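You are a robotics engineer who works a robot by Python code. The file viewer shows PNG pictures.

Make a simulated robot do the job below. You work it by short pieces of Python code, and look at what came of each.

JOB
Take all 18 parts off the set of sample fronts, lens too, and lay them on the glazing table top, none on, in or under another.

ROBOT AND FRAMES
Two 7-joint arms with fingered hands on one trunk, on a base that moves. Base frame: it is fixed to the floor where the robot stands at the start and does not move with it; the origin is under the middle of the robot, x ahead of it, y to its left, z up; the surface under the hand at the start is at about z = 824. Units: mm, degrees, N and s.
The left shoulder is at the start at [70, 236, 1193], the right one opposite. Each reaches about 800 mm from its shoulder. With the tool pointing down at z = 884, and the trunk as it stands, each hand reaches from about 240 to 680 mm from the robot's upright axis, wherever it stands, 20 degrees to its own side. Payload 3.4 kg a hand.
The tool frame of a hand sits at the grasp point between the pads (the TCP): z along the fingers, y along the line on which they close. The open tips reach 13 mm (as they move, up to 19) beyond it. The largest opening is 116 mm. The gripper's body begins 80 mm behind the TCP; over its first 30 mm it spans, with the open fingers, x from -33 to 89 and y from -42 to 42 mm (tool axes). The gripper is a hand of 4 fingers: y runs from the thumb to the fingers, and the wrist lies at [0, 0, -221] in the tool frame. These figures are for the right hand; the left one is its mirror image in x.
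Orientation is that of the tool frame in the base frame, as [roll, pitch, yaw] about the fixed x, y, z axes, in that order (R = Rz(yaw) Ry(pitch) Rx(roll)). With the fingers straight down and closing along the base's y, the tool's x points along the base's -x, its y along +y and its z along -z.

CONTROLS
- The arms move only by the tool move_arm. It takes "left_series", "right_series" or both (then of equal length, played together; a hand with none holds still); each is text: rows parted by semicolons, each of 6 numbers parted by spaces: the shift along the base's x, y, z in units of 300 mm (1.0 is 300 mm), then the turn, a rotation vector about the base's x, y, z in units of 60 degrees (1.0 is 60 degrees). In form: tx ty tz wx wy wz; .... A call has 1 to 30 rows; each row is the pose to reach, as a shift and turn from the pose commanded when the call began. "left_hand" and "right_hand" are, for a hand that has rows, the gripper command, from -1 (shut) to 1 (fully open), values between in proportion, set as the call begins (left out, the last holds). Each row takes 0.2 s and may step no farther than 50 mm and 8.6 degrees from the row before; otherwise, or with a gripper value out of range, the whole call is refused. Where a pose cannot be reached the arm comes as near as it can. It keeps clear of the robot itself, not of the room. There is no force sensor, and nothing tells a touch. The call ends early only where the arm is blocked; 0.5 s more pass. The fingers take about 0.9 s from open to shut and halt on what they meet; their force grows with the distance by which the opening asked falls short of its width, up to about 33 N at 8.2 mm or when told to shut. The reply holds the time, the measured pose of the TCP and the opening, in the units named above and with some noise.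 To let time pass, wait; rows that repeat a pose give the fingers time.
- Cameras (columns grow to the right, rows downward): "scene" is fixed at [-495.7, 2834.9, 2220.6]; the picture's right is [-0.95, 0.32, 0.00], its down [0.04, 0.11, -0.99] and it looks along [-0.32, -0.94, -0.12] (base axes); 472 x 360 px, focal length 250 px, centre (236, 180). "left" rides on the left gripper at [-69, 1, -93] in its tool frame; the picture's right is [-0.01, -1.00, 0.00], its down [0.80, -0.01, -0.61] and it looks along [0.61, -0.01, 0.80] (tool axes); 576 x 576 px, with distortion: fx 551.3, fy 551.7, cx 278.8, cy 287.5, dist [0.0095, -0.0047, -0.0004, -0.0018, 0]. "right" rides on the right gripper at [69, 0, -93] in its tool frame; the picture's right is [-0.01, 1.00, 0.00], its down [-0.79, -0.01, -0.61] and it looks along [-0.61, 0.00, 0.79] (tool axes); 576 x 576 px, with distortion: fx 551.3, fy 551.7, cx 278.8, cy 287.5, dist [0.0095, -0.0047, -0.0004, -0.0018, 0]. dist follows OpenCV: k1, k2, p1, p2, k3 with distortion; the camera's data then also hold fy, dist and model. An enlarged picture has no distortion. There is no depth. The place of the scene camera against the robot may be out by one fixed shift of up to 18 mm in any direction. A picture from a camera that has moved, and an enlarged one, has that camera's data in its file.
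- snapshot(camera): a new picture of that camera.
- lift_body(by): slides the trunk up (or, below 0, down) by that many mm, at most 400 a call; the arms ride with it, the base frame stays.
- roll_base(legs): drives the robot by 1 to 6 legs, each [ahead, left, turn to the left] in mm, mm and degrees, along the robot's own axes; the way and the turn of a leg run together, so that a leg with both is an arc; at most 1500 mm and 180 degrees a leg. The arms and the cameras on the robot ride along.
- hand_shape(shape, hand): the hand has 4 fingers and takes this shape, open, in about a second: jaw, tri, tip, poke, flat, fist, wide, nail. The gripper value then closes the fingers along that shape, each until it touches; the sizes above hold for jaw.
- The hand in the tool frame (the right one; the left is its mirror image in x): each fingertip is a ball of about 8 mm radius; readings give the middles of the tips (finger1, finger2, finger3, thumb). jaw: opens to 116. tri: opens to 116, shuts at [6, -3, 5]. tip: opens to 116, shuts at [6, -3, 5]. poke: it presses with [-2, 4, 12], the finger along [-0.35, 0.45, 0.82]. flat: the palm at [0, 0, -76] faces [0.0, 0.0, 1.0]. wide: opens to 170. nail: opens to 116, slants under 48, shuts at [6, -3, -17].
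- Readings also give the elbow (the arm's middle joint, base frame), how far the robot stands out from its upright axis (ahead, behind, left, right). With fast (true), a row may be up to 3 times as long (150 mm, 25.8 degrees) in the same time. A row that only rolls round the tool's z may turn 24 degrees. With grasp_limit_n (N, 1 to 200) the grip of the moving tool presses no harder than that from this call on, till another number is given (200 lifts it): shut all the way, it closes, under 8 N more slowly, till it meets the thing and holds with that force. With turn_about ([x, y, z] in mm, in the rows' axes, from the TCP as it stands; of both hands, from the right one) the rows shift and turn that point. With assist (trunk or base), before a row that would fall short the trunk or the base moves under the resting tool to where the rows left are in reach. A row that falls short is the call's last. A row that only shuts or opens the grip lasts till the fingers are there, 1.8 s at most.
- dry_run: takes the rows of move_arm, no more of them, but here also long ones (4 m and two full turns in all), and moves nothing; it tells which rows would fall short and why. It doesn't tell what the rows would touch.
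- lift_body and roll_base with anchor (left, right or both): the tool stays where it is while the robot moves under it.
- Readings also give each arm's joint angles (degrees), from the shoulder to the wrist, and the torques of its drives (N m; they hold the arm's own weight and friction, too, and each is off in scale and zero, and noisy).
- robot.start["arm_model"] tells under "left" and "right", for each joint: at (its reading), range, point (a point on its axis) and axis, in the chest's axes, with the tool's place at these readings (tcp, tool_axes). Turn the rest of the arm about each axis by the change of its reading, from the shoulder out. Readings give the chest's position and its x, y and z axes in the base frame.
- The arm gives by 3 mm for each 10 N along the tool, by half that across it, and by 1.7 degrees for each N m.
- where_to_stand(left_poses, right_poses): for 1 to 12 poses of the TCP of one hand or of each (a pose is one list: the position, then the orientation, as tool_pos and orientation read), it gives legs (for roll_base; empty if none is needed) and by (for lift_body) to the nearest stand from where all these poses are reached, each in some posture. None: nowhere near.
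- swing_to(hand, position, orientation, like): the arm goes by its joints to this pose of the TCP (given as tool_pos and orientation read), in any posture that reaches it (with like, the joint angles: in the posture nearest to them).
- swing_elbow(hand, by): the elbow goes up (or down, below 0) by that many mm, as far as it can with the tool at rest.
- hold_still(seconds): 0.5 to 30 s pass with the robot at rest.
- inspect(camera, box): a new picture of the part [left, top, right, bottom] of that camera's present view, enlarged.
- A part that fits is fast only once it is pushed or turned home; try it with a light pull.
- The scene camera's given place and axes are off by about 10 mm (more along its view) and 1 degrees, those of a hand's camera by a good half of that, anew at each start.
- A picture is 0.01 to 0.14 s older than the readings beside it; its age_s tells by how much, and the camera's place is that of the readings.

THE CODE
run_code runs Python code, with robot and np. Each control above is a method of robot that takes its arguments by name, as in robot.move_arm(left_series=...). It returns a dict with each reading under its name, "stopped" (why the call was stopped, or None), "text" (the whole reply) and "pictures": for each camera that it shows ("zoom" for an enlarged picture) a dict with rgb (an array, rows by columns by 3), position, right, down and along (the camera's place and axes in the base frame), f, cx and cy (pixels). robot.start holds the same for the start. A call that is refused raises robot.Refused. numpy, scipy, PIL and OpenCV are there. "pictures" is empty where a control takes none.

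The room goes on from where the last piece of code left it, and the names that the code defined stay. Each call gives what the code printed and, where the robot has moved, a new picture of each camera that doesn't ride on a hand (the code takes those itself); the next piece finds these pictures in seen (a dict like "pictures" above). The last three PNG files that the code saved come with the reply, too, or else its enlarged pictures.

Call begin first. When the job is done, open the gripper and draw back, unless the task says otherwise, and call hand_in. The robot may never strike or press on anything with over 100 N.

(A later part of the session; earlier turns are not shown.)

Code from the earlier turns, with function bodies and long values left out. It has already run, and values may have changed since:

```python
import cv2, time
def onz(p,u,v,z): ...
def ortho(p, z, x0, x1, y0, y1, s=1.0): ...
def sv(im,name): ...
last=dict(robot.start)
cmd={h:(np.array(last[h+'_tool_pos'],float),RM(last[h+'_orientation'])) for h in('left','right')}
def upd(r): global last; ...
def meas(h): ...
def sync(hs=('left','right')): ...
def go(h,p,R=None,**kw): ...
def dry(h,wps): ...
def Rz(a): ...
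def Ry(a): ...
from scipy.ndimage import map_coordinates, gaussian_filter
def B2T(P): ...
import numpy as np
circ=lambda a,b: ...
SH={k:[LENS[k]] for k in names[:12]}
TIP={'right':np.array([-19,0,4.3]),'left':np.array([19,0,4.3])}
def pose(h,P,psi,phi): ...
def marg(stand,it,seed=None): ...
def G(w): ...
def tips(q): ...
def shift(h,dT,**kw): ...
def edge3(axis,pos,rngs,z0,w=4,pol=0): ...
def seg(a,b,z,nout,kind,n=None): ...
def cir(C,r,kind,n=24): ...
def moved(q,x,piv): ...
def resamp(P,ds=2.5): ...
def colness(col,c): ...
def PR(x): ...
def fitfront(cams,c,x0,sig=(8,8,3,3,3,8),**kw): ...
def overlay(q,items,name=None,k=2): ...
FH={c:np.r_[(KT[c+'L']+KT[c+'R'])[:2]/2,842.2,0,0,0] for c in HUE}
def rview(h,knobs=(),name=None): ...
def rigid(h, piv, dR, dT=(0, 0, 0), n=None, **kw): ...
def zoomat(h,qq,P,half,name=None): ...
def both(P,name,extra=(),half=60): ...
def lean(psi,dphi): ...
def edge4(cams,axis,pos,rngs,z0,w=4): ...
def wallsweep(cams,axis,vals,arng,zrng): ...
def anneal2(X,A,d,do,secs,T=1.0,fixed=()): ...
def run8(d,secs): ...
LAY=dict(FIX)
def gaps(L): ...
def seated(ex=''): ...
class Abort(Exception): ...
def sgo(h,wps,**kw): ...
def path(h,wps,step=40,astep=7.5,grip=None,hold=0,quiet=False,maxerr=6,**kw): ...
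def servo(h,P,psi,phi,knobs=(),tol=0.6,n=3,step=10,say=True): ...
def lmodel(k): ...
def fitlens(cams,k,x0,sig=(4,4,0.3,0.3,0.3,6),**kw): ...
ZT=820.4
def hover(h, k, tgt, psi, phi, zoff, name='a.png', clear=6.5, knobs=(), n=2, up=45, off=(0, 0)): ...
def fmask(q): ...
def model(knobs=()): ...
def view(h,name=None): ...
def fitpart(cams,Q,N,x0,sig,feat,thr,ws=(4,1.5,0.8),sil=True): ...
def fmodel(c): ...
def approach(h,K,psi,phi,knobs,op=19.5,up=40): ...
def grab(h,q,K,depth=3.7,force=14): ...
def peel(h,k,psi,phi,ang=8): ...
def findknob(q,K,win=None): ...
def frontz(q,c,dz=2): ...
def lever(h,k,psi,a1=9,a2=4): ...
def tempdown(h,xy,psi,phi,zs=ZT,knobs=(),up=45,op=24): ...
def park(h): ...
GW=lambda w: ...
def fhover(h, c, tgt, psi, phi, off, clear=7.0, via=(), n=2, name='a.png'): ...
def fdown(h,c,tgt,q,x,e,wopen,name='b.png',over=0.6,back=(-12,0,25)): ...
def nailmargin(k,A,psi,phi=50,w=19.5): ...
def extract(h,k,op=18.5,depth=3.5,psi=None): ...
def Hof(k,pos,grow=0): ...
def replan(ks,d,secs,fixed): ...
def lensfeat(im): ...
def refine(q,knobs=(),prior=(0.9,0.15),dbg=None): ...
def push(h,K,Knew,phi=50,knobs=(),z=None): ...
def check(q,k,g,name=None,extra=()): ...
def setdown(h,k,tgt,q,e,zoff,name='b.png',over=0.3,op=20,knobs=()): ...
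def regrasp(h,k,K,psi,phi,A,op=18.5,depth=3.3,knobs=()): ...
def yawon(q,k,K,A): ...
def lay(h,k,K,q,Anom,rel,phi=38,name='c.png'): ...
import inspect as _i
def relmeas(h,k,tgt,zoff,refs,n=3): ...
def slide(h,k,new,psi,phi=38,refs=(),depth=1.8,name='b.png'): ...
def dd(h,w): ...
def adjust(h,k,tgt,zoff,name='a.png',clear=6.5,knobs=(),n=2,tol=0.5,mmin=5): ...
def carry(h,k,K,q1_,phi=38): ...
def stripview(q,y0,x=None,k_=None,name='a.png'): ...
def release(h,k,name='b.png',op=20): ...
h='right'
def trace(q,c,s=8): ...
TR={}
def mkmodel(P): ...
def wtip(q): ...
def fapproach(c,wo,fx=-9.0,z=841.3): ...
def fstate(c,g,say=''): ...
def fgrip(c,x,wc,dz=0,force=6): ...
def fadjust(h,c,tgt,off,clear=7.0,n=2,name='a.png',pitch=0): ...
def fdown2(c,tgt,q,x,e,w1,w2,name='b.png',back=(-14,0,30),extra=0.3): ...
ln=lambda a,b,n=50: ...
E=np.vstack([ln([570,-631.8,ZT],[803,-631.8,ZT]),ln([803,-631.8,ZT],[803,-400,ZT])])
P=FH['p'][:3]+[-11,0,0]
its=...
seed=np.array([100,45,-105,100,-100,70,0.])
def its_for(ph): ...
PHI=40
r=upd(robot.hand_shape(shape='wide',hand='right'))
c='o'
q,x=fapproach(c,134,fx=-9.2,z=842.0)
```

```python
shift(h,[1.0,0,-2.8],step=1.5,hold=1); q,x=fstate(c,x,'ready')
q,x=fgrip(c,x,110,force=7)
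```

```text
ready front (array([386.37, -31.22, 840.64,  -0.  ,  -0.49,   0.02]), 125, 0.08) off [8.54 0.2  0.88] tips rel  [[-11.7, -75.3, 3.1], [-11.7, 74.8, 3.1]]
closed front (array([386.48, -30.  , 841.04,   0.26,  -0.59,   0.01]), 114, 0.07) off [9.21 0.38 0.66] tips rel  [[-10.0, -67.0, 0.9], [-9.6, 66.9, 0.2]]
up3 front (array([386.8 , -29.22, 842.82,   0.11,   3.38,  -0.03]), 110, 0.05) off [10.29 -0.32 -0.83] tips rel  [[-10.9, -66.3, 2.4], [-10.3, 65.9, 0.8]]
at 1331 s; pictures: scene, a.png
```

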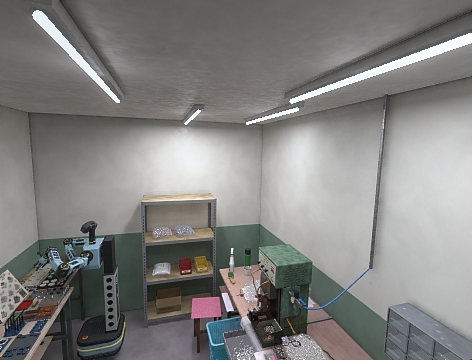

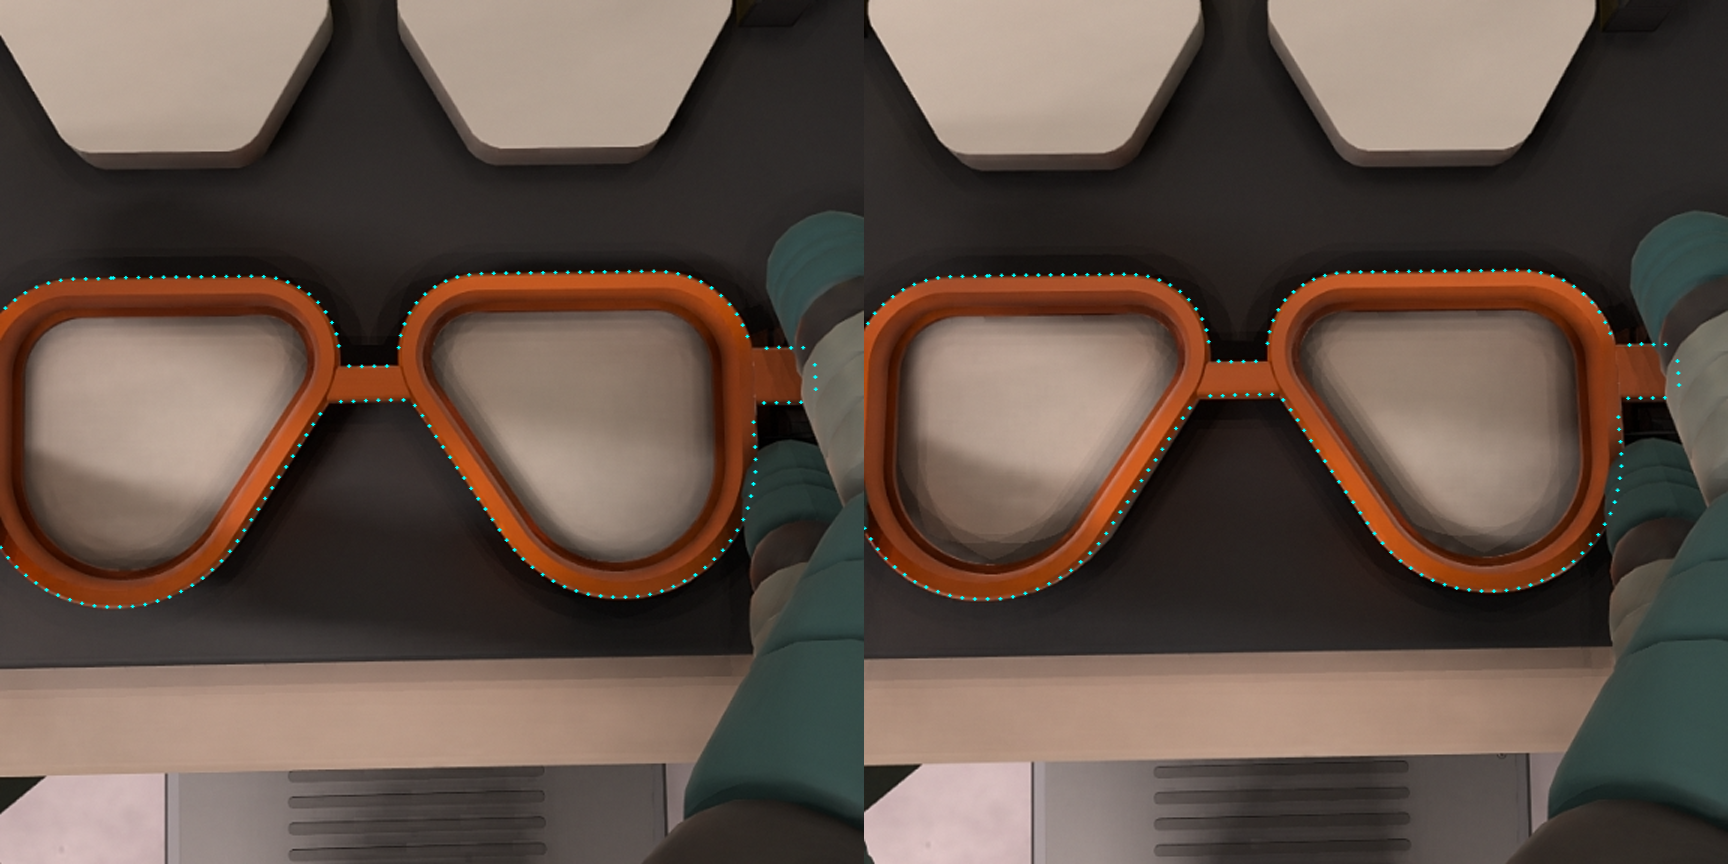

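```python
shift(h,[0,0,5],step=1.5,hold=1); qa,xa=fstate(c,x+[0,0,4,0,2,0],'up8')
upd(robot.hold_still(seconds=1.5)); q,x=fstate(c,xa,'later')
sv(np.hstack([overlay(qa,[(fmodel(c)[0],xa)],k=1.5),overlay(q,[(fmodel(c)[0],x)],k=1.5)]),'a.png')
```

```text
up8 front (array([388.24, -29.41, 846.98,   0.47,  10.11,  -0.31]), 102, 0.05) off [11.62  0.74 -2.96] tips rel  [[-11.8, -66.5, 3.0], [-11.7, 64.9, 3.4]]
later front (array([388.35, -29.38, 847.19,   0.59,  10.91,  -0.29]), 101, 0.06) off [11.92  0.69 -2.84] tips rel  [[-12.3, -65.8, 2.4], [-12.0, 64.9, 3.3]]
at 1335 s; pictures: scene, a.png
```

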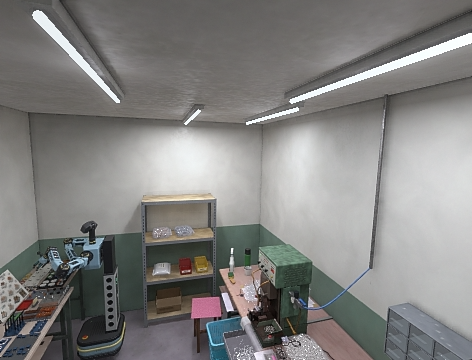

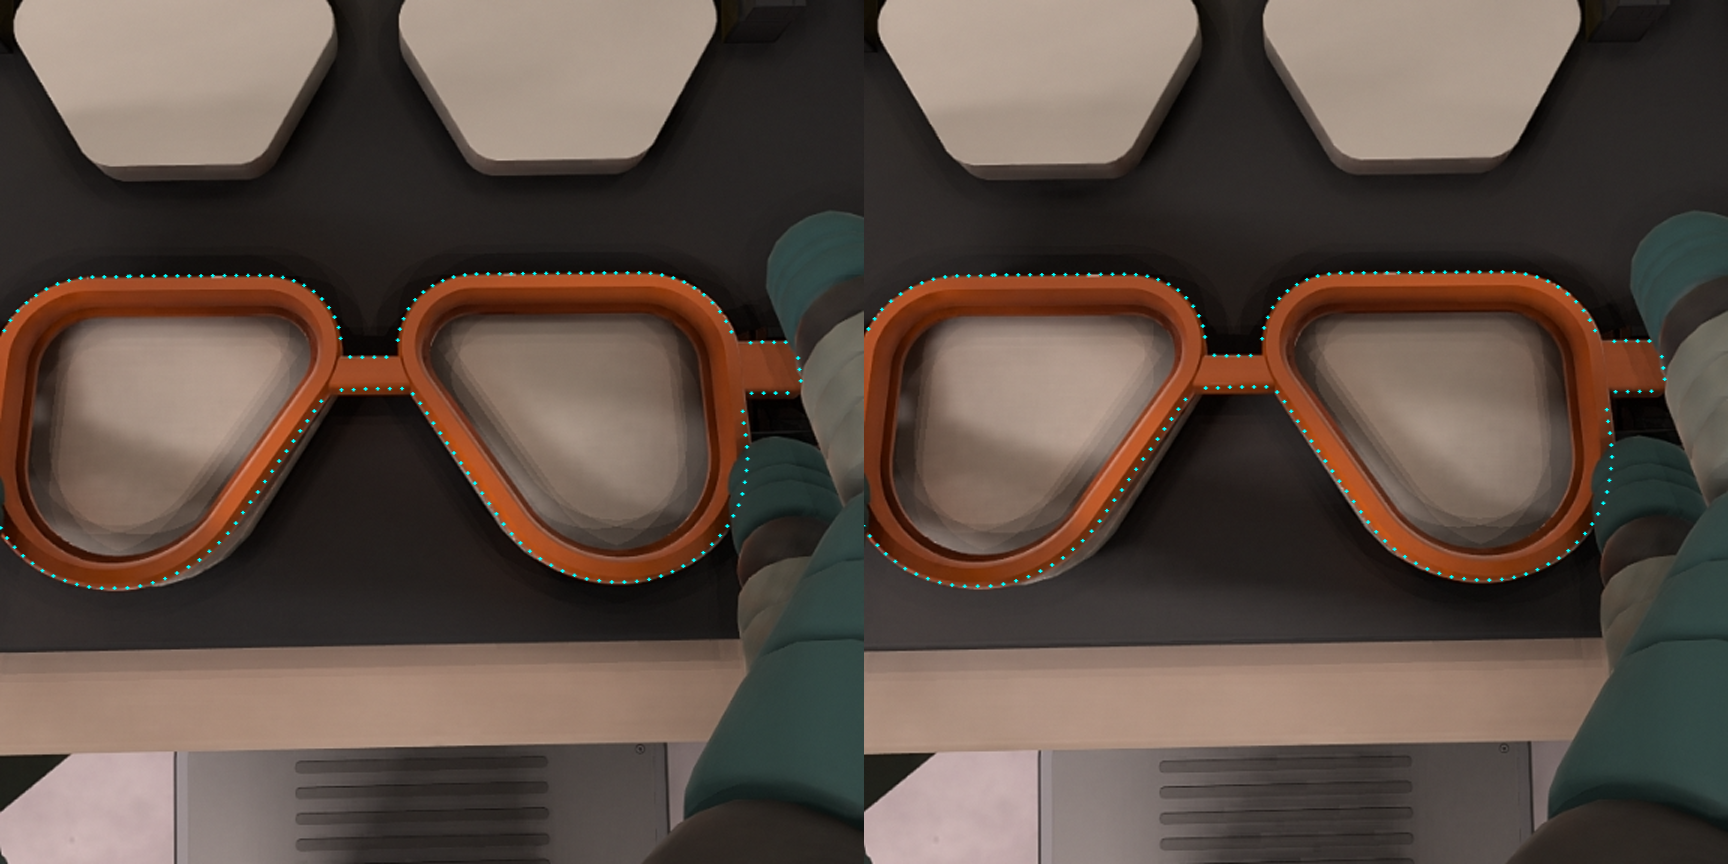

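```python
shift(h,[-1.8,0,2],step=1.5); shift(h,[0,0,4],step=2,hold=1); q,x=fstate(c,x+[-1.8,0,5.5,0,1,0],'up14')
overlay(q,[(fmodel(c)[0],x)],'a.png',k=1.5);
```

```text
up14 front (array([384.31, -31.42, 848.91,   1.48,  12.68,   0.5 ]), 22, 0.11) off [ 8.31 -1.76 -5.33] tips rel  [[-8.2, -61.7, 4.3], [-7.0, 64.5, 4.8]]
at 1337 s; pictures: scene, a.png
```

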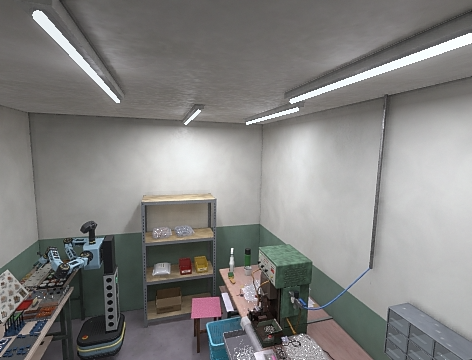

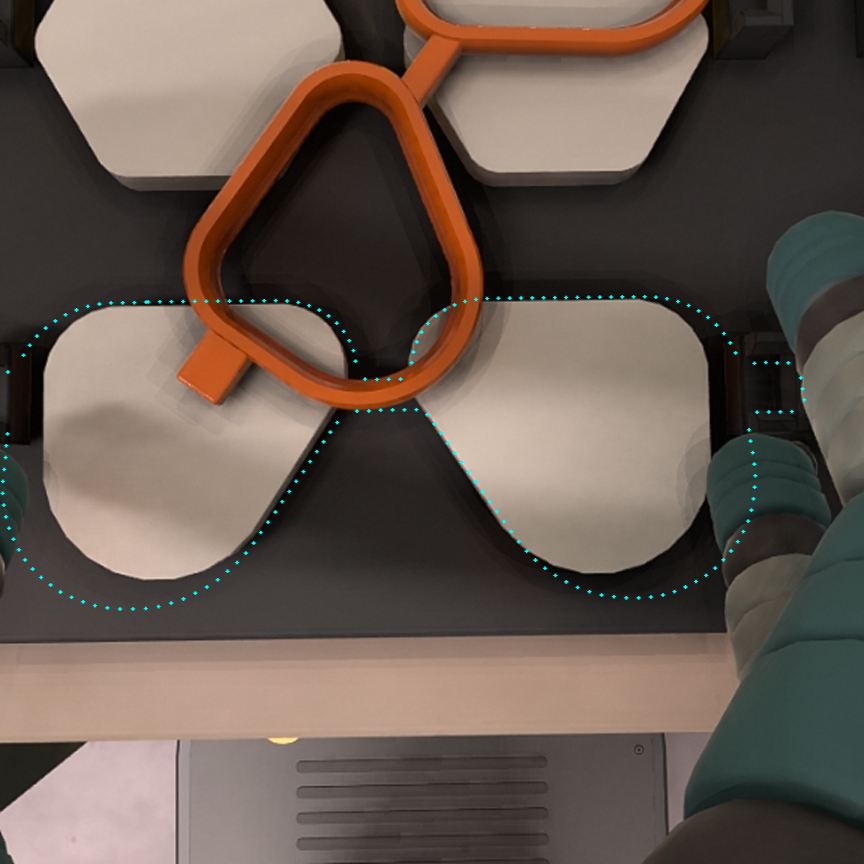

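```python
shift(h,[0,0,25],step=10,grip=1); sgo(h,[pose(h,[440,-35,920],0,30)],quiet=True); q=rview(h); print(q['fit'][:2],q['position'])
im=ortho(q,842.2,340,580,-140,80,4); sv(im,'b.png')
best=None
f=colness(ortho(q,842.2,340,580,-140,80,2).astype(np.float32),'o'); I,J=np.nonzero(f>40); Pm=np.c_[580-I/2,80-J/2]; cen=Pm.mean(0); w_,V=np.linalg.eigh(np.cov(Pm.T)); ax=V[:,1]*np.sign(V[1,1]); yaw=np.degrees(np.arctan2(-ax[0],ax[1])); print(cen,yaw)
g=np.r_[cen-Rz(yaw)[:2,0]*2,842.2,0,0,yaw]
x,m,r_=fitfront([q],'o',g,sig=(5,5,2,2,3,5),ws=(5,3.2,1.5,0.8)); print(x,m,r_); overlay(q,[(fmodel('o')[0],x)],'a.png',k=1.5);
```

```text
(115, 0.07396536894177633) [ 463.64  -41.58 1050.37]
[450.26 -43.86] 54.42585729301845
[448.43 -46.19 842.76   0.48   0.64  54.22] 182 0.12
at 1341 s; pictures: scene, b.png, a.png
```

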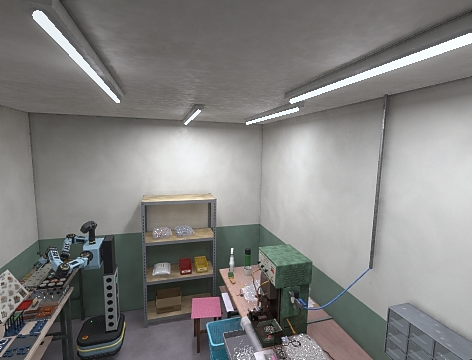

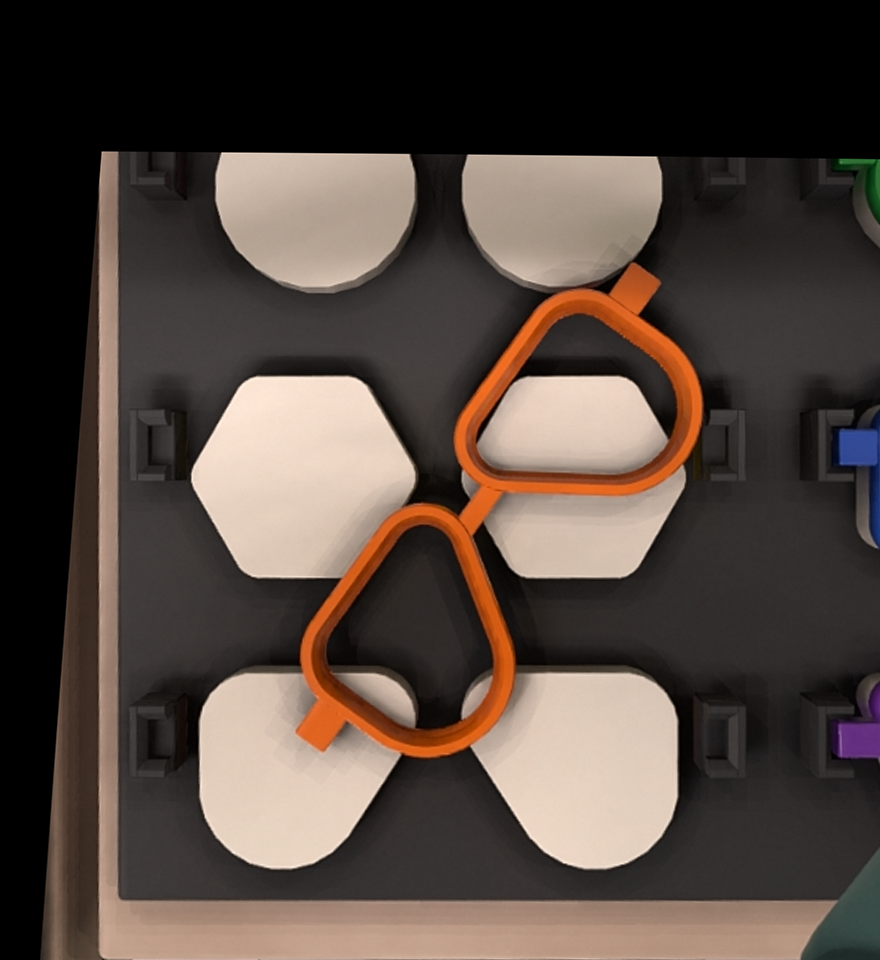

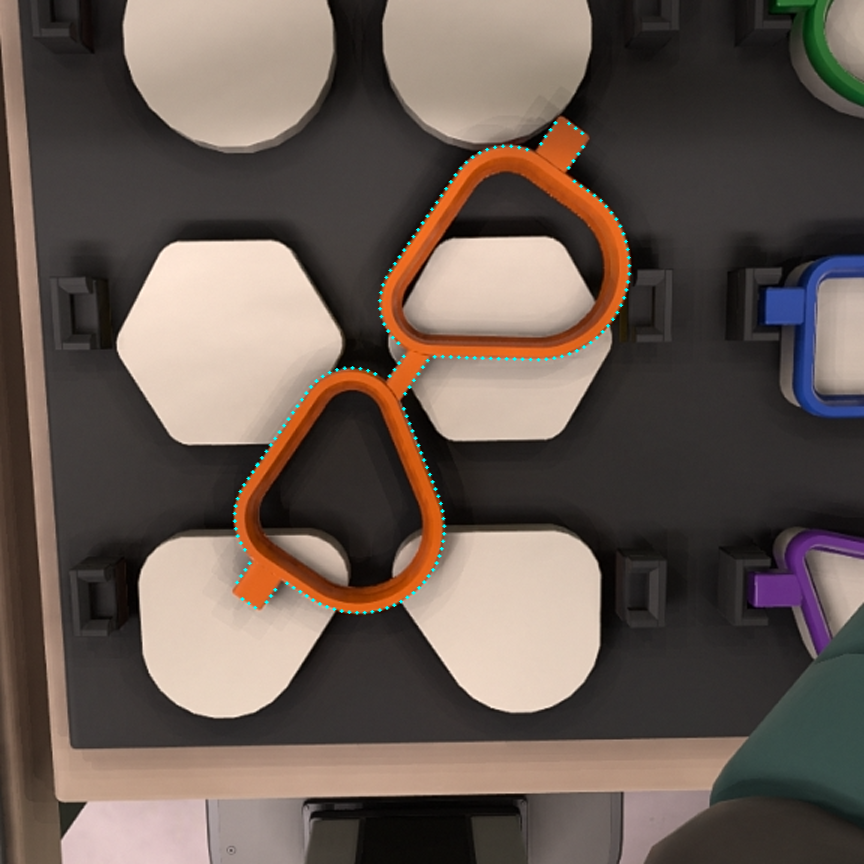

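```python
xo=x.copy()
def fapproach2(c,x,wo,fx,z,phi=40):
    h='right'; psi=x[5]; R=Rz(psi); P=x[:3]+R@[fx,0,0]; P[2]=858
    sgo(h,[pose(h,P+[0,0,30],psi,phi)],grip=GW(wo) if last['right_shape']=='wide' else G(wo),quiet=True); sgo(h,[pose(h,P,psi,phi)],step=12,quiet=True)
    q=servo(h,P,psi,phi,(),n=2); f=fitfront([q],c,x,sig=(1.5,1.5,1,0.5,0.5,1)); print('front',f); x=f[0]
    aim=lambda x: np.r_[(x[:3]+R@[fx,0,0])[:2],z]
    e=aim(x)-q['pinch']
    if f[1]<40 or np.linalg.norm(e[:2])>3: overlay(q,[(fmodel(c)[0],x)],'a.png'); raise Abort('front')
    shift(h,[e[0],e[1],e[2]+7],step=3,hold=1); q=rview(h); x=fitfront([q],c,x,sig=(1.5,1.5,1,0.5,0.5,1))[0]; e=aim(x)-q['pinch']
    shift(h,e*[.7,.7,1],step=2,hold=1); q,x=fstate(c,x,'ready'); print('pinch',q['pinch'],q['fit'][:2],'tips',wtip(q))
    overlay(q,[(fmodel(c)[0],x)],'a.png',k=1.5); return q,x
print(last['right_shape'])
q,x=fapproach2('o',xo,134,-4.2,843.4)
```

```text
wide
servo right pinch [446.31 -49.23 858.  ] err [-0.34 -0.37  0.  ] 0.14 its 1 fit 8 0.02 [0.03 0.72 0.5 ]
front (array([448.55, -45.88, 842.26,   0.38,   0.65,  54.26]), 156, 0.1)
ready front (array([447.77, -47.72, 842.28,   0.27,   0.76,  54.21]), 138, 0.09) off [ 3.41  0.22 -1.63] tips rel  [[-7.1, -75.4, 4.6], [-6.7, 75.1, 5.4]]
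pinch [445.95 -50.61 843.91] (0, 0) tips [[504.8  -97.57 846.85]
 [382.93  -9.27 847.63]]
at 1349 s; pictures: scene, a.png
```

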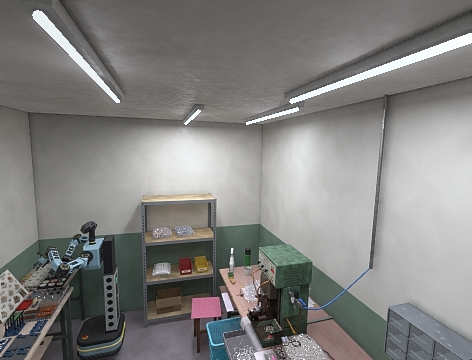

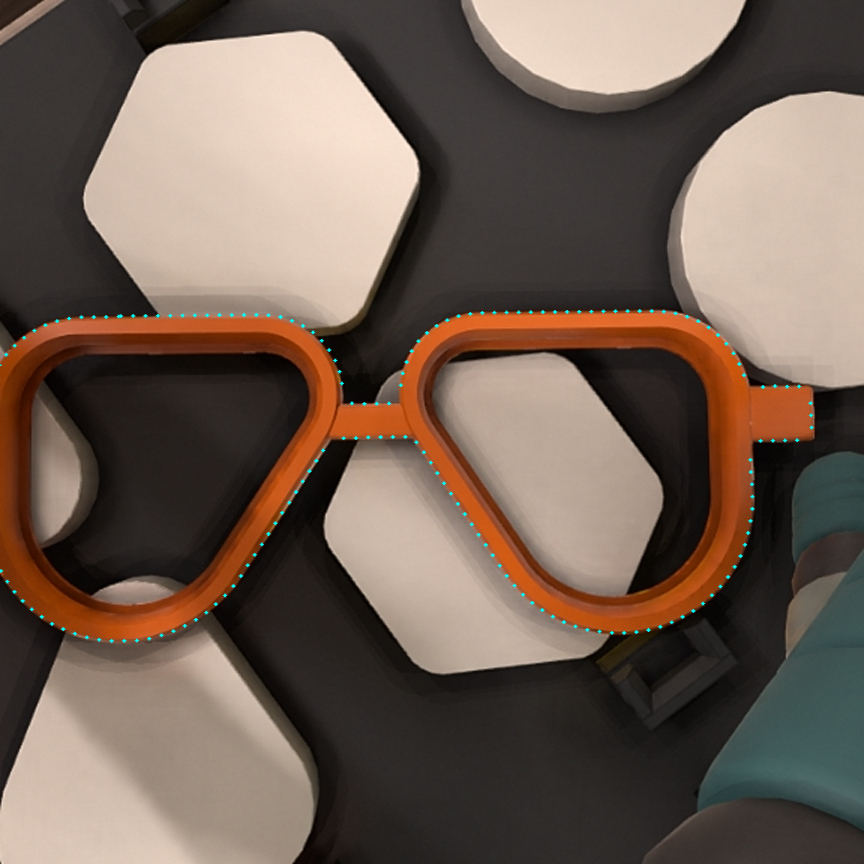

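```python
FORK=[(x0-0.7,x0+16.7,a,b) for x0 in(386.6,460.6,534.5) for a,b in((37.5,47.2),(-106.3,-96.7),(-134.5,-124.8))]
def fdist(P):
    return min(np.hypot(np.maximum(0,np.maximum(a-P[:,0],P[:,0]-b)),np.maximum(0,np.maximum(c_-P[:,1],P[:,1]-d_))).min() for a,b,c_,d_ in FORK)
way=np.array([[448,-46.5,54.2],[448,-36,54.2],[443,-20,40],[436,-12,20],[430,-12,8],[428,-14,0]])
for a,b in zip(way[:-1],way[1:]):
    o=[]
    for u in np.linspace(0,1,6):
        w_=a+(b-a)*u; R=Rz(w_[2])[:2,:2]; o.append((round(fdist(TR['o'][0][::10]@R.T+w_[:2]),1),round(fdist(np.array([[-6,68],[-6,-68]])@R.T+w_[:2])-8,1)))
    print([tuple(map(float,v)) for v in o])
shift(h,[0,0,-0.5],step=1); go(h,cmd[h][0],grip=GW(114),grasp_limit_n=4,hold=1,quiet=True); q,x=fstate(c,x,'closed'); print(wtip(q))
shift(h,[0,10.5,0],step=3,hold=1); q,x=fstate(c,x+[0,10,0,0,0,0],'drag'); overlay(q,[(fmodel(c)[0],x)],'a.png',k=1.5);
```

```text
[(1.1, 15.0), (3.2, 15.6), (5.3, 16.4), (7.4, 17.3), (9.5, 18.3), (11.6, 19.5)]
[(11.6, 19.5), (13.3, 17.4), (10.5, 15.5), (5.1, 12.7), (0.5, 6.9), (0.0, 1.3)]
[(0.0, 1.3), (0.0, -3.6), (2.6, -8.0), (1.4, -8.0), (0.0, -7.0), (0.0, -3.4)]
[(0.0, -3.4), (0.0, -1.5), (0.0, 0.3), (0.0, 2.0), (0.0, 3.8), (0.0, 5.5)]
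[(0.0, 5.5), (0.0, 6.7), (0.0, 8.0), (0.2, 9.3), (0.4, 10.6), (1.3, 11.9)]
closed front (array([448.79, -45.55, 841.49,   0.38,   0.67,  54.11]), 132, 0.1) off [ 4.36  0.88 -1.52] tips rel  [[-5.1, -68.6, 2.2], [-5.0, 67.9, 2.5]]
[[501.38 -89.87 843.7 ]
 [390.81  -9.83 844.02]]
drag front (array([448.43, -36.6 , 842.01,   0.39,   0.51,  54.07]), 120, 0.14) off [ 4.62  0.12 -2.39] tips rel  [[-4.9, -67.5, 1.9], [-4.1, 66.9, 2.5]]
at 1354 s; pictures: scene, a.png
```

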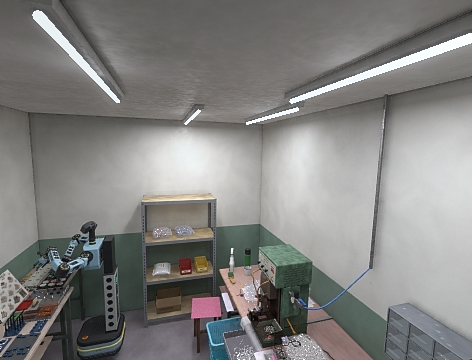

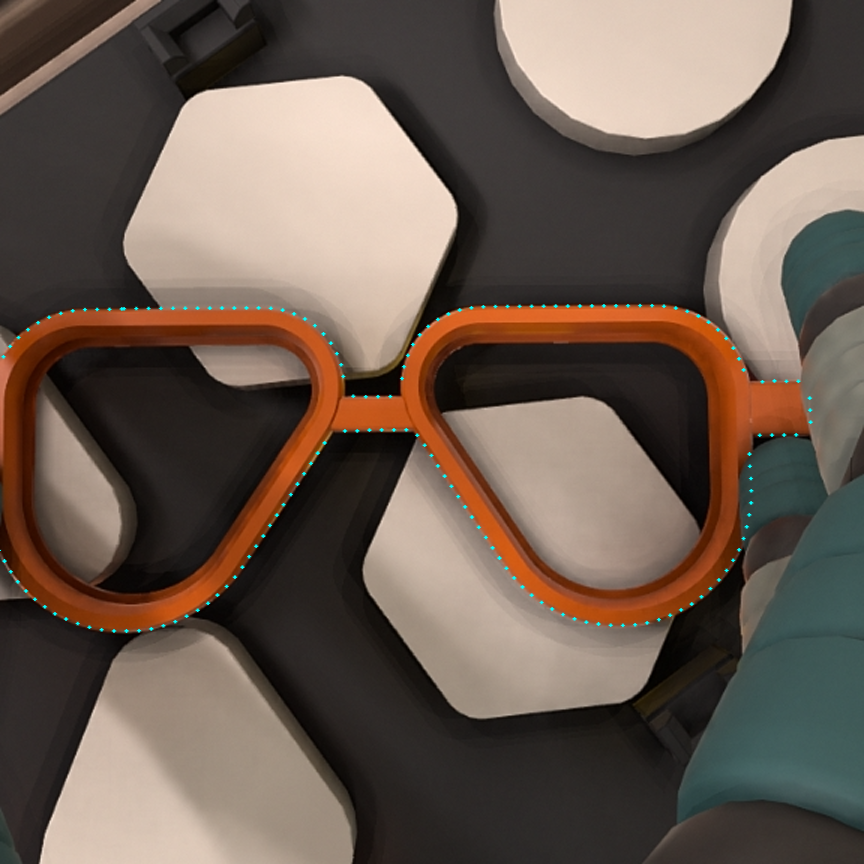

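```python
Po=TR['o'][0][::12]
def clr(cx,cy,a):
    R=Rz(a)[:2,:2]; return min(fdist(Po@R.T+[cx,cy]),fdist(np.array([[-5,68],[-5,-68]])@R.T+[cx,cy])-8)
cur=np.array([448.4,-36.6]); way=[]
for a in range(50,-1,-5):
    cand=[(min(clr(cur[0]+dx,cur[1]+dy,a),9)-0.05*np.hypot(cur[0]+dx-429,cur[1]+dy+30),dx,dy) for dx in range(-6,7,1) for dy in range(-6,7,1)]
    s_,dx,dy=max(cand); cur=cur+[dx,dy]; way.append([*cur,a]); print(a,cur,round(clr(*cur,a),1))
```

```text
50 [442.4 -30.6] 12.5
45 [443.4 -31.6] 9.2
40 [449.4 -29.6] 8.8
35 [455.4 -28.6] 8.0
30 [461.4 -27.6] 7.8
25 [467.4 -30.6] 6.0
20 [469.4 -32.6] 2.1
15 [472.4 -27.6] 0.0
10 [466.4 -21.6] -0.7
5 [460.4 -19.6] 0.0
0 [454.4 -25.6] 0.0
at 1354 s; pictures: none, as the robot has not moved
```

```python
from scipy.ndimage import distance_transform_edt as edt
M_=np.zeros((240*2,240*2),np.uint8)  # rows: x 580..340, cols: y 90..-150
for c_ in 'ryo':
    for P in SH[c_][:2]:
        W_=P+FH[c_][:2]; cv2.fillPoly(M_,[np.round(np.c_[(90-W_[:,1])*2,(580-W_[:,0])*2]).astype(np.int32)],1)
DP_=edt(1-M_)/2
pd=lambda P: map_coordinates(DP_,[(580-P[:,0])*2,(90-P[:,1])*2],order=1).min()
res=[]
for a in range(24,56,2):
    R=Rz(a)[:2,:2]
    for cx in np.arange(440,485,1.5):
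        for cy in np.arange(-45,-10,1.5):
            B_=np.array([[-5,68],[-5,-68],[-7,75],[-7,-75]])@R.T+[cx,cy]; p_=pd(B_)-7.5
            if p_>1: res.append((round(min(p_,clr(cx,cy,a)-1),1),a,cx,cy))
res.sort(reverse=True); print([tuple(map(float,r)) for r in res[:8]])
g=res[0]; a0=np.array([448.4,-36.6,54.1]); b0=np.array([g[2],g[3],g[1]])
print([round(float(clr(*(a0+(b0-a0)*u))),1) for u in np.linspace(0,1,9)])
```

```text
[(5.1, 32.0, 465.5, -27.0), (4.7, 30.0, 465.5, -27.0), (4.7, 30.0, 464.0, -28.5), (4.6, 34.0, 467.0, -25.5), (4.5, 32.0, 465.5, -25.5), (4.3, 34.0, 468.5, -25.5), (4.3, 34.0, 465.5, -24.0), (4.2, 34.0, 464.0, -22.5)]
[10.9, 10.8, 10.7, 10.6, 10.7, 10.9, 11.1, 10.8, 6.8]
at 1354 s; pictures: none, as the robot has not moved
```

```python
piv=TIP[h]+q['RT'].T@(x[:3]-q['pinch'])
rigid(h,piv,Rz(32-54.1),[465.5-448.4,-27+36.6,0.3],n=10,hold=1)
q,x=fstate(c,np.array([465.5,-27,842,0,0,32.]),'dragged'); print(wtip(q),q['fit'][:2]); overlay(q,[(fmodel(c)[0],x)],'a.png',k=1.5);
```

```text
dragged front (array([464.18, -25.93, 842.53,   0.4 ,   0.82,  32.28]), 132, 0.15) off [ 4.47  0.4  -2.91] tips rel  [[-5.2, -67.8, 2.3], [-3.5, 66.6, 3.1]]
[[495.98 -86.04 844.84]
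 [425.62  28.48 845.67]] (13, 0.06315824388582797)
at 1357 s; pictures: scene, a.png
```

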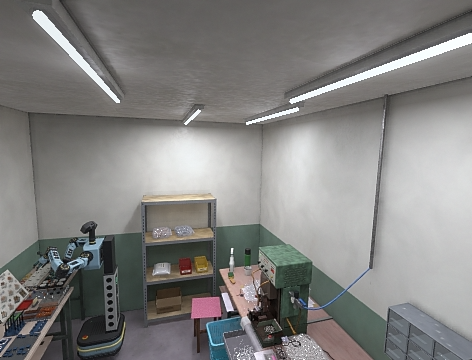

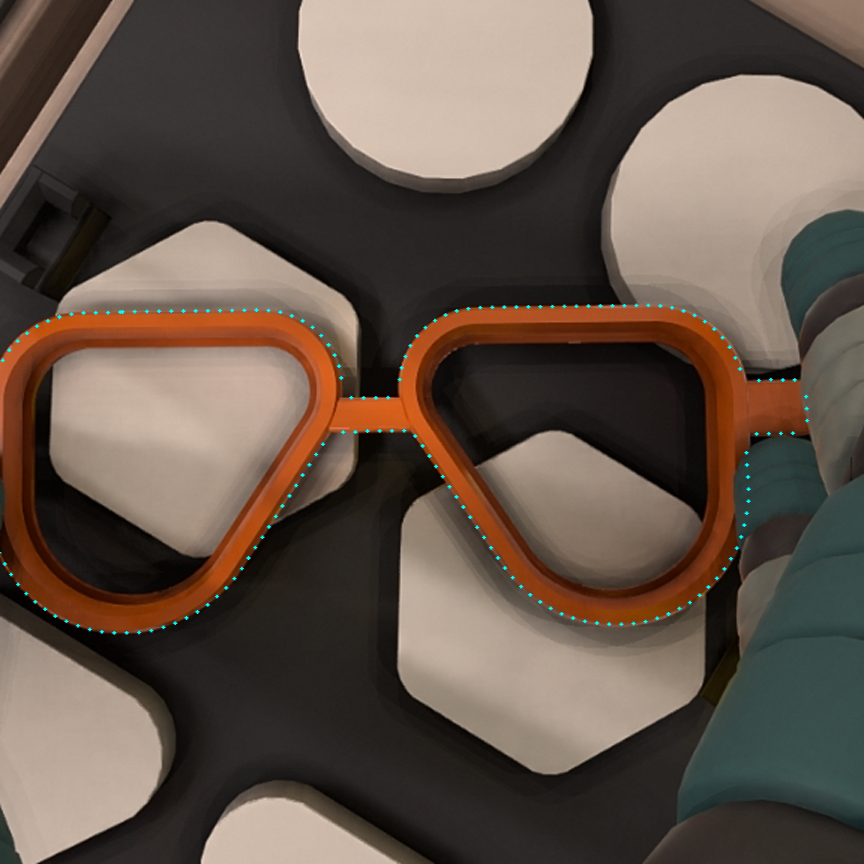

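```python
go(h,cmd[h][0],grip=GW(131),hold=1,quiet=True)
shift(h,Rz(32)@[-0.6,0,-4.0],step=1.5,hold=1); q,x=fstate(c,x,'ready')
q,x=fgrip(c,x,112,force=7)
```

```text
ready front (array([464.35, -26.6 , 842.32,   0.08,   0.66,  32.14]), 139, 0.12) off [3.37 0.49 2.96] tips rel  [[-5.9, -73.7, -0.6], [-5.7, 72.0, 1.2]]
closed front (array([464.51, -26.59, 842.36,   0.11,   1.92,  32.22]), 102, 0.11) off [4.35 0.42 2.44] tips rel  [[-5.9, -69.1, -1.9], [-5.6, 68.4, -1.0]]
up3 front (array([464.81, -25.98, 844.37,  -0.19,   3.23,  32.02]), 104, 0.13) off [4.35 0.67 1.37] tips rel  [[-5.8, -69.4, -0.9], [-5.7, 68.1, 0.1]]
at 1365 s; pictures: scene, a.png
```

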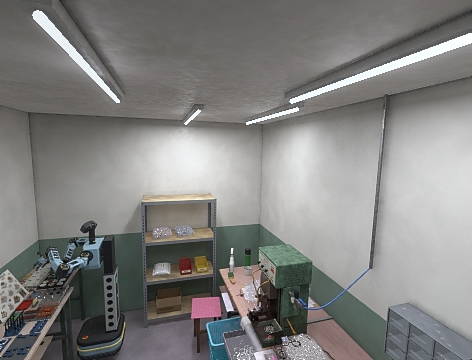

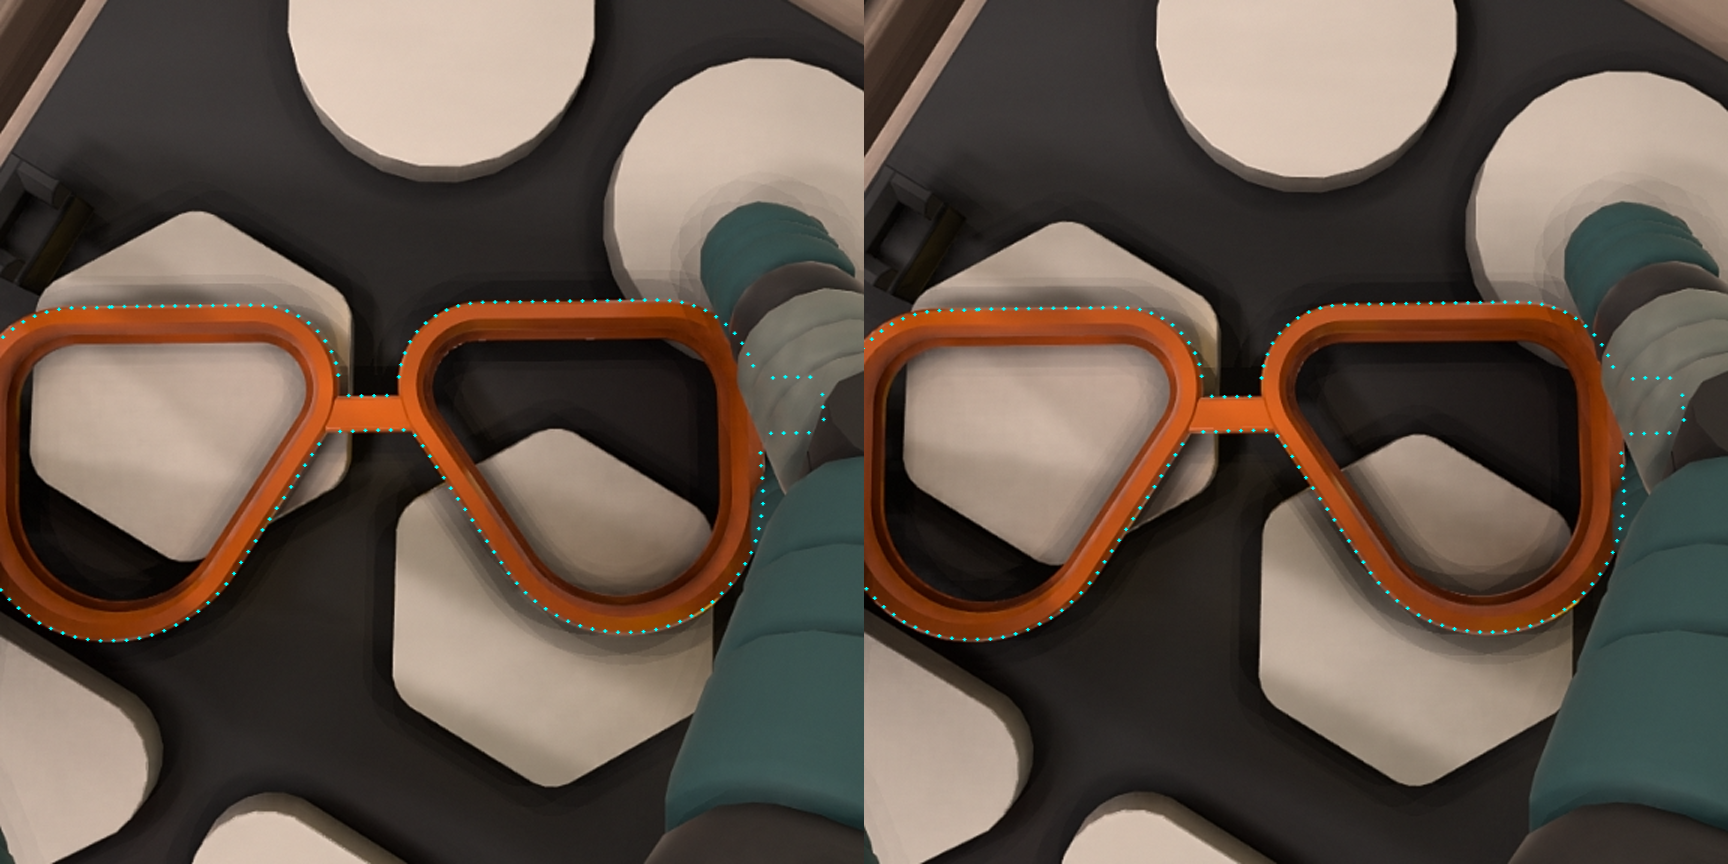

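```python
print(last['right_fingertips'],last['right_grip_width'])
shift(h,[0,0,4],step=1.5,hold=1); qa,xa=fstate(c,x+[0,0,4,0,0,0],'up7')
upd(robot.hold_still(seconds=3)); q,x=fstate(c,xa,'later'); print(last['right_fingertips'])
sv(np.hstack([overlay(qa,[(fmodel(c)[0],xa)],k=1.5),overlay(q,[(fmodel(c)[0],x)],k=1.5)]),'a.png')
```

```text
[[18.5, 54.7, 8.7], [-19.4, 68.7, 2.7], [-19.5, -68.8, 2.6], [19.0, -60.3, 6.2]] 114.9
up7 front (array([464.69, -25.33, 847.72,  -0.26,   3.11,  31.86]), 105, 0.13) off [4.34 0.72 1.45] tips rel  [[-5.7, -69.4, -0.8], [-5.8, 68.1, -0.1]]
later front (array([464.66, -25.31, 847.68,  -0.27,   3.23,  31.86]), 105, 0.13) off [4.35 0.73 1.43] tips rel  [[-5.7, -69.4, -0.8], [-5.8, 68.1, -0.1]]
[[18.5, 54.7, 8.7], [-19.4, 68.7, 2.7], [-19.5, -68.8, 2.6], [19.0, -60.3, 6.2]]
at 1370 s; pictures: scene, a.png
```

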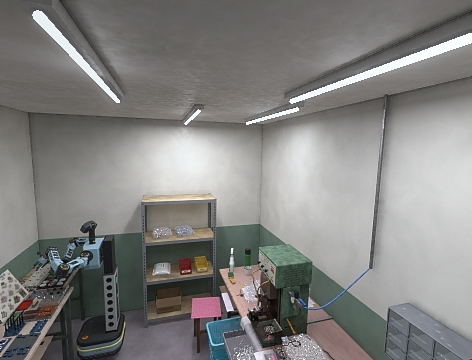

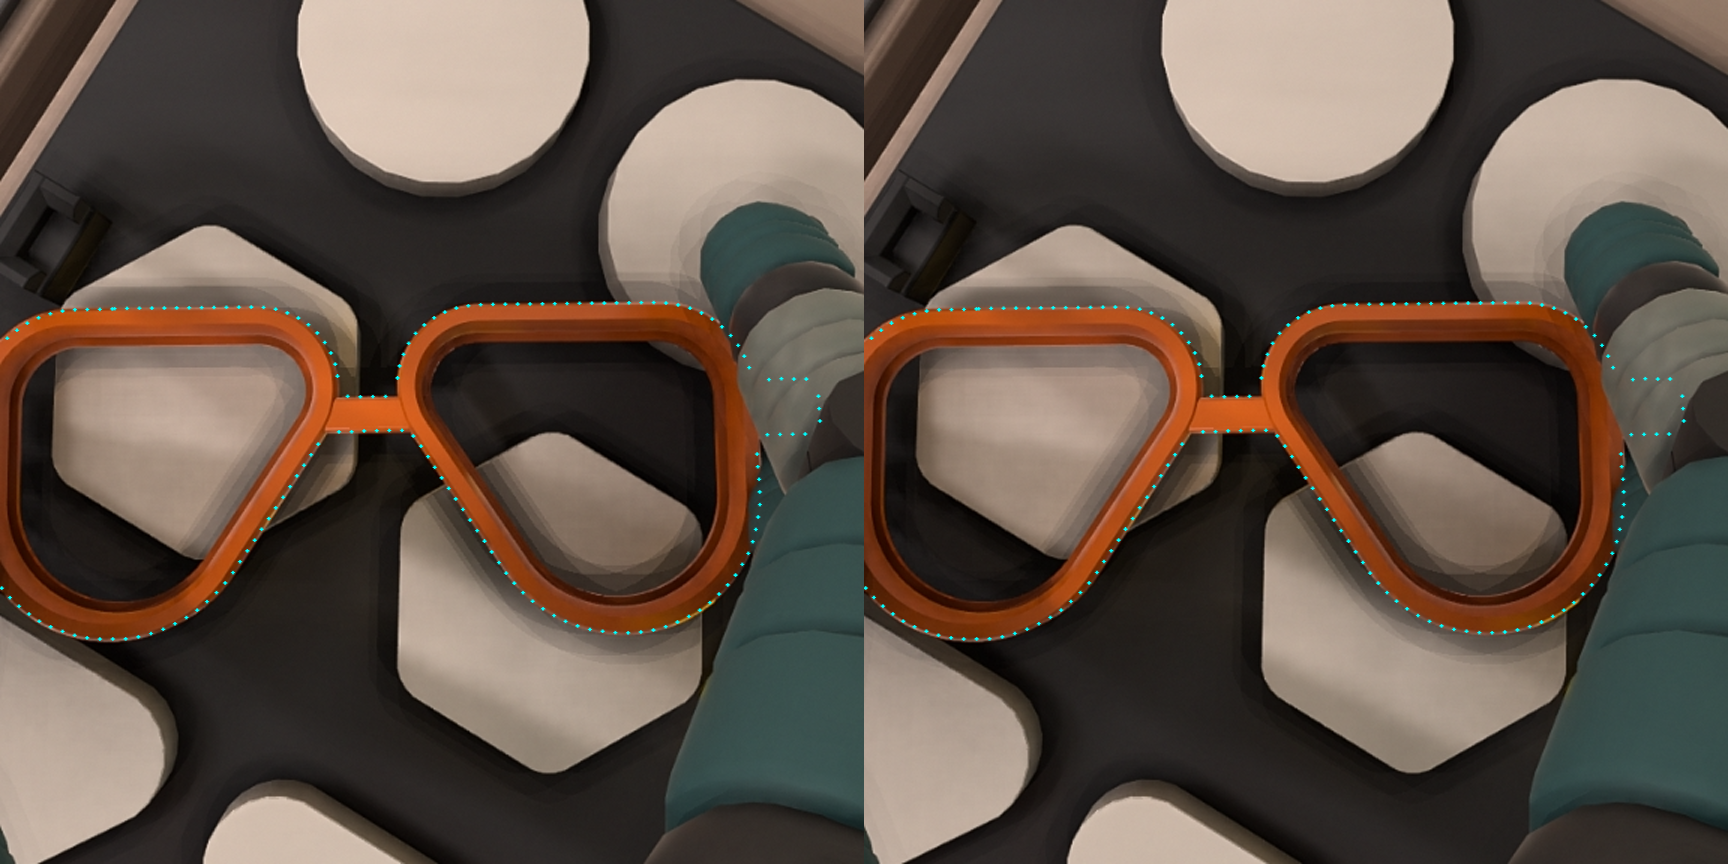

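```python
LAY['o']=(772.8,-407.6,0); t=LAY[c]
off=Ry(-12)@np.array([4.35,0.73,1.43]); P=np.array([t[0],t[1],ZT+4.2+10.5])-off
shift(h,[0,0,14],step=4)
sgo(h,[pose(h,[560,-150,866],15,44),pose(h,[P[0]-25,P[1],862],0,52),pose(h,P+[-4,0,12],0,52)],step=15,astep=4,quiet=True); path(h,[pose(h,P-[2.5,0,0],0,52)],step=4,hold=1,quiet=True)
q,x,e=fadjust(h,c,t,off,10.5,n=2,pitch=-8.5); print(q['tT']+np.array(q['tips'])@q['RT'].T)
```

```text
front [ 769.53 -407.65  833.4     0.24   -4.19   -0.17] 104 0.11 pinch [ 765.38 -408.2   833.93] fit 0 0 err [3.27 0.05 1.7 ] 0.17
front [ 771.93 -407.07  833.88    0.27   -4.23   -0.19] 104 0.07 pinch [ 767.78 -407.61  834.35] fit 0 0 err [ 0.87 -0.53  1.22] 0.19
front [ 774.3  -407.97  832.26    0.28   -4.44   -0.06] 104 0.08 pinch [ 770.22 -408.49  832.72] fit 0 0 err [-1.5   0.37  2.84] 0.06
[301.7, -446.1, 1113.1] [776.0, 263.0, 558.0, 468.0] tips rel [[-5.0, -68.5, 0.5], [-3.5, 68.5, 1.5]]
[[ 796.66 -463.46  859.11]
 [ 769.26 -476.49  832.81]
 [ 770.76 -339.49  833.72]
 [ 794.66 -349.37  861.78]]
at 1384 s; pictures: scene, a.png
```

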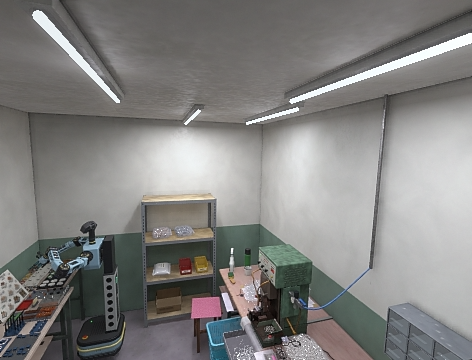

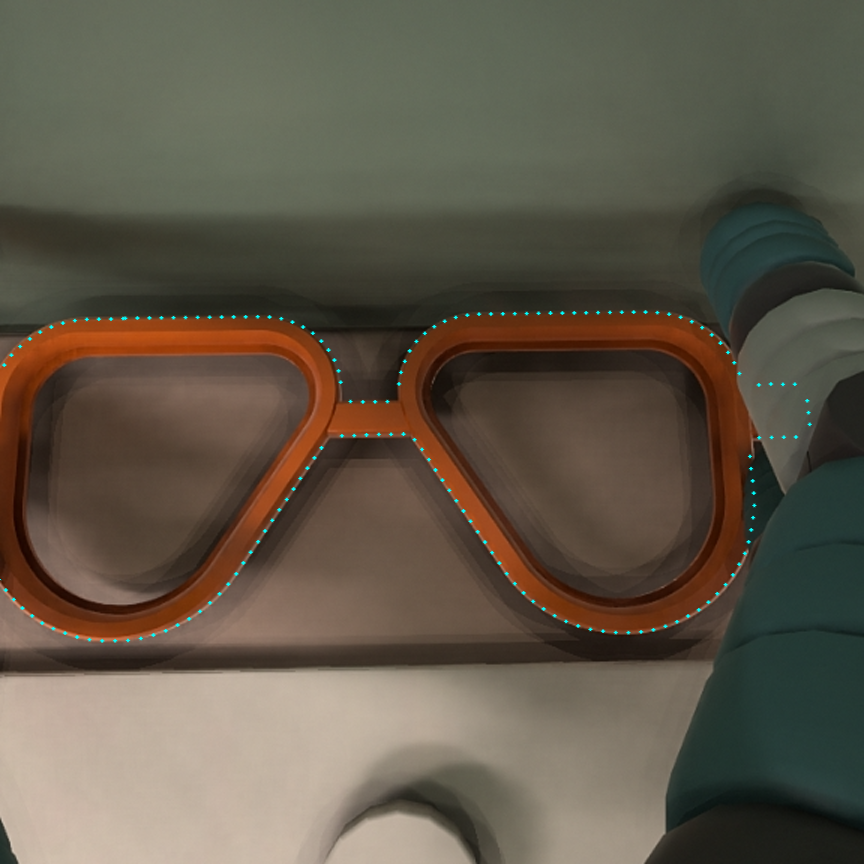

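```python
print(onz(q,(402/1.5,803/1.5),833.7) if True else '', onz(q,(620/1.5,662/1.5),824.7),onz(q,(110/1.5,673/1.5),824.7))
E=np.c_[circ(11.9,11.9)+[711,-411],np.full(len(circ(1,1)),833.7)]
overlay(q,[(E,np.zeros(6))],'a.png',k=1.5); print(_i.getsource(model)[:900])
```

```text
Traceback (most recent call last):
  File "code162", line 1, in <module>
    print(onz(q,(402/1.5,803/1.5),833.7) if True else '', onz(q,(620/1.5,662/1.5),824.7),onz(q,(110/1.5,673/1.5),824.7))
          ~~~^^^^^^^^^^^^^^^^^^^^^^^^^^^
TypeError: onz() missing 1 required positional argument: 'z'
at 1384 s; pictures: none, as the robot has not moved
```

```python
print(onz(q,402/1.5,803/1.5,833.7), onz(q,620/1.5,662/1.5,824.7),onz(q,110/1.5,673/1.5,824.7))
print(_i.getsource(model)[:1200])
E=np.c_[circ(11.9,11.9)+[711,-411],np.full(len(circ(1,1)),833.7)]
overlay(q,[(E,np.zeros(6))],'a.png',k=1.5);
```

```text
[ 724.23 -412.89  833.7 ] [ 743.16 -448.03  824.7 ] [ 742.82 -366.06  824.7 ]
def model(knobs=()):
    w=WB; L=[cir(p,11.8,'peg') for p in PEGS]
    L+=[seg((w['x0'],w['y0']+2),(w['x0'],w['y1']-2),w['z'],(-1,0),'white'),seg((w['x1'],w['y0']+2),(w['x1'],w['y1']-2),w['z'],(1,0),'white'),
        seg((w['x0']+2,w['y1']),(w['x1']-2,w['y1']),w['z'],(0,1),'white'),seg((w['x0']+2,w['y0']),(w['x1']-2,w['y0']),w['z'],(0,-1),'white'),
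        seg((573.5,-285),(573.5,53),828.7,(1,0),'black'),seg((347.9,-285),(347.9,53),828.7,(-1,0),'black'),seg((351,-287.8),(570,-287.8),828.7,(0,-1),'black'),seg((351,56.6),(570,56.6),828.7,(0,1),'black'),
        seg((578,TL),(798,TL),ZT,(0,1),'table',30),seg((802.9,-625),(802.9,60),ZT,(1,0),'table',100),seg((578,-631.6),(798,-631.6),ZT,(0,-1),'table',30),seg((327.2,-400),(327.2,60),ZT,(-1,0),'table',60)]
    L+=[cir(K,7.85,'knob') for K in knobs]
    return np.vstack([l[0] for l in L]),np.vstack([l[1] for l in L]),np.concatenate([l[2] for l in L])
at 1384 s; pictures: a.png
```

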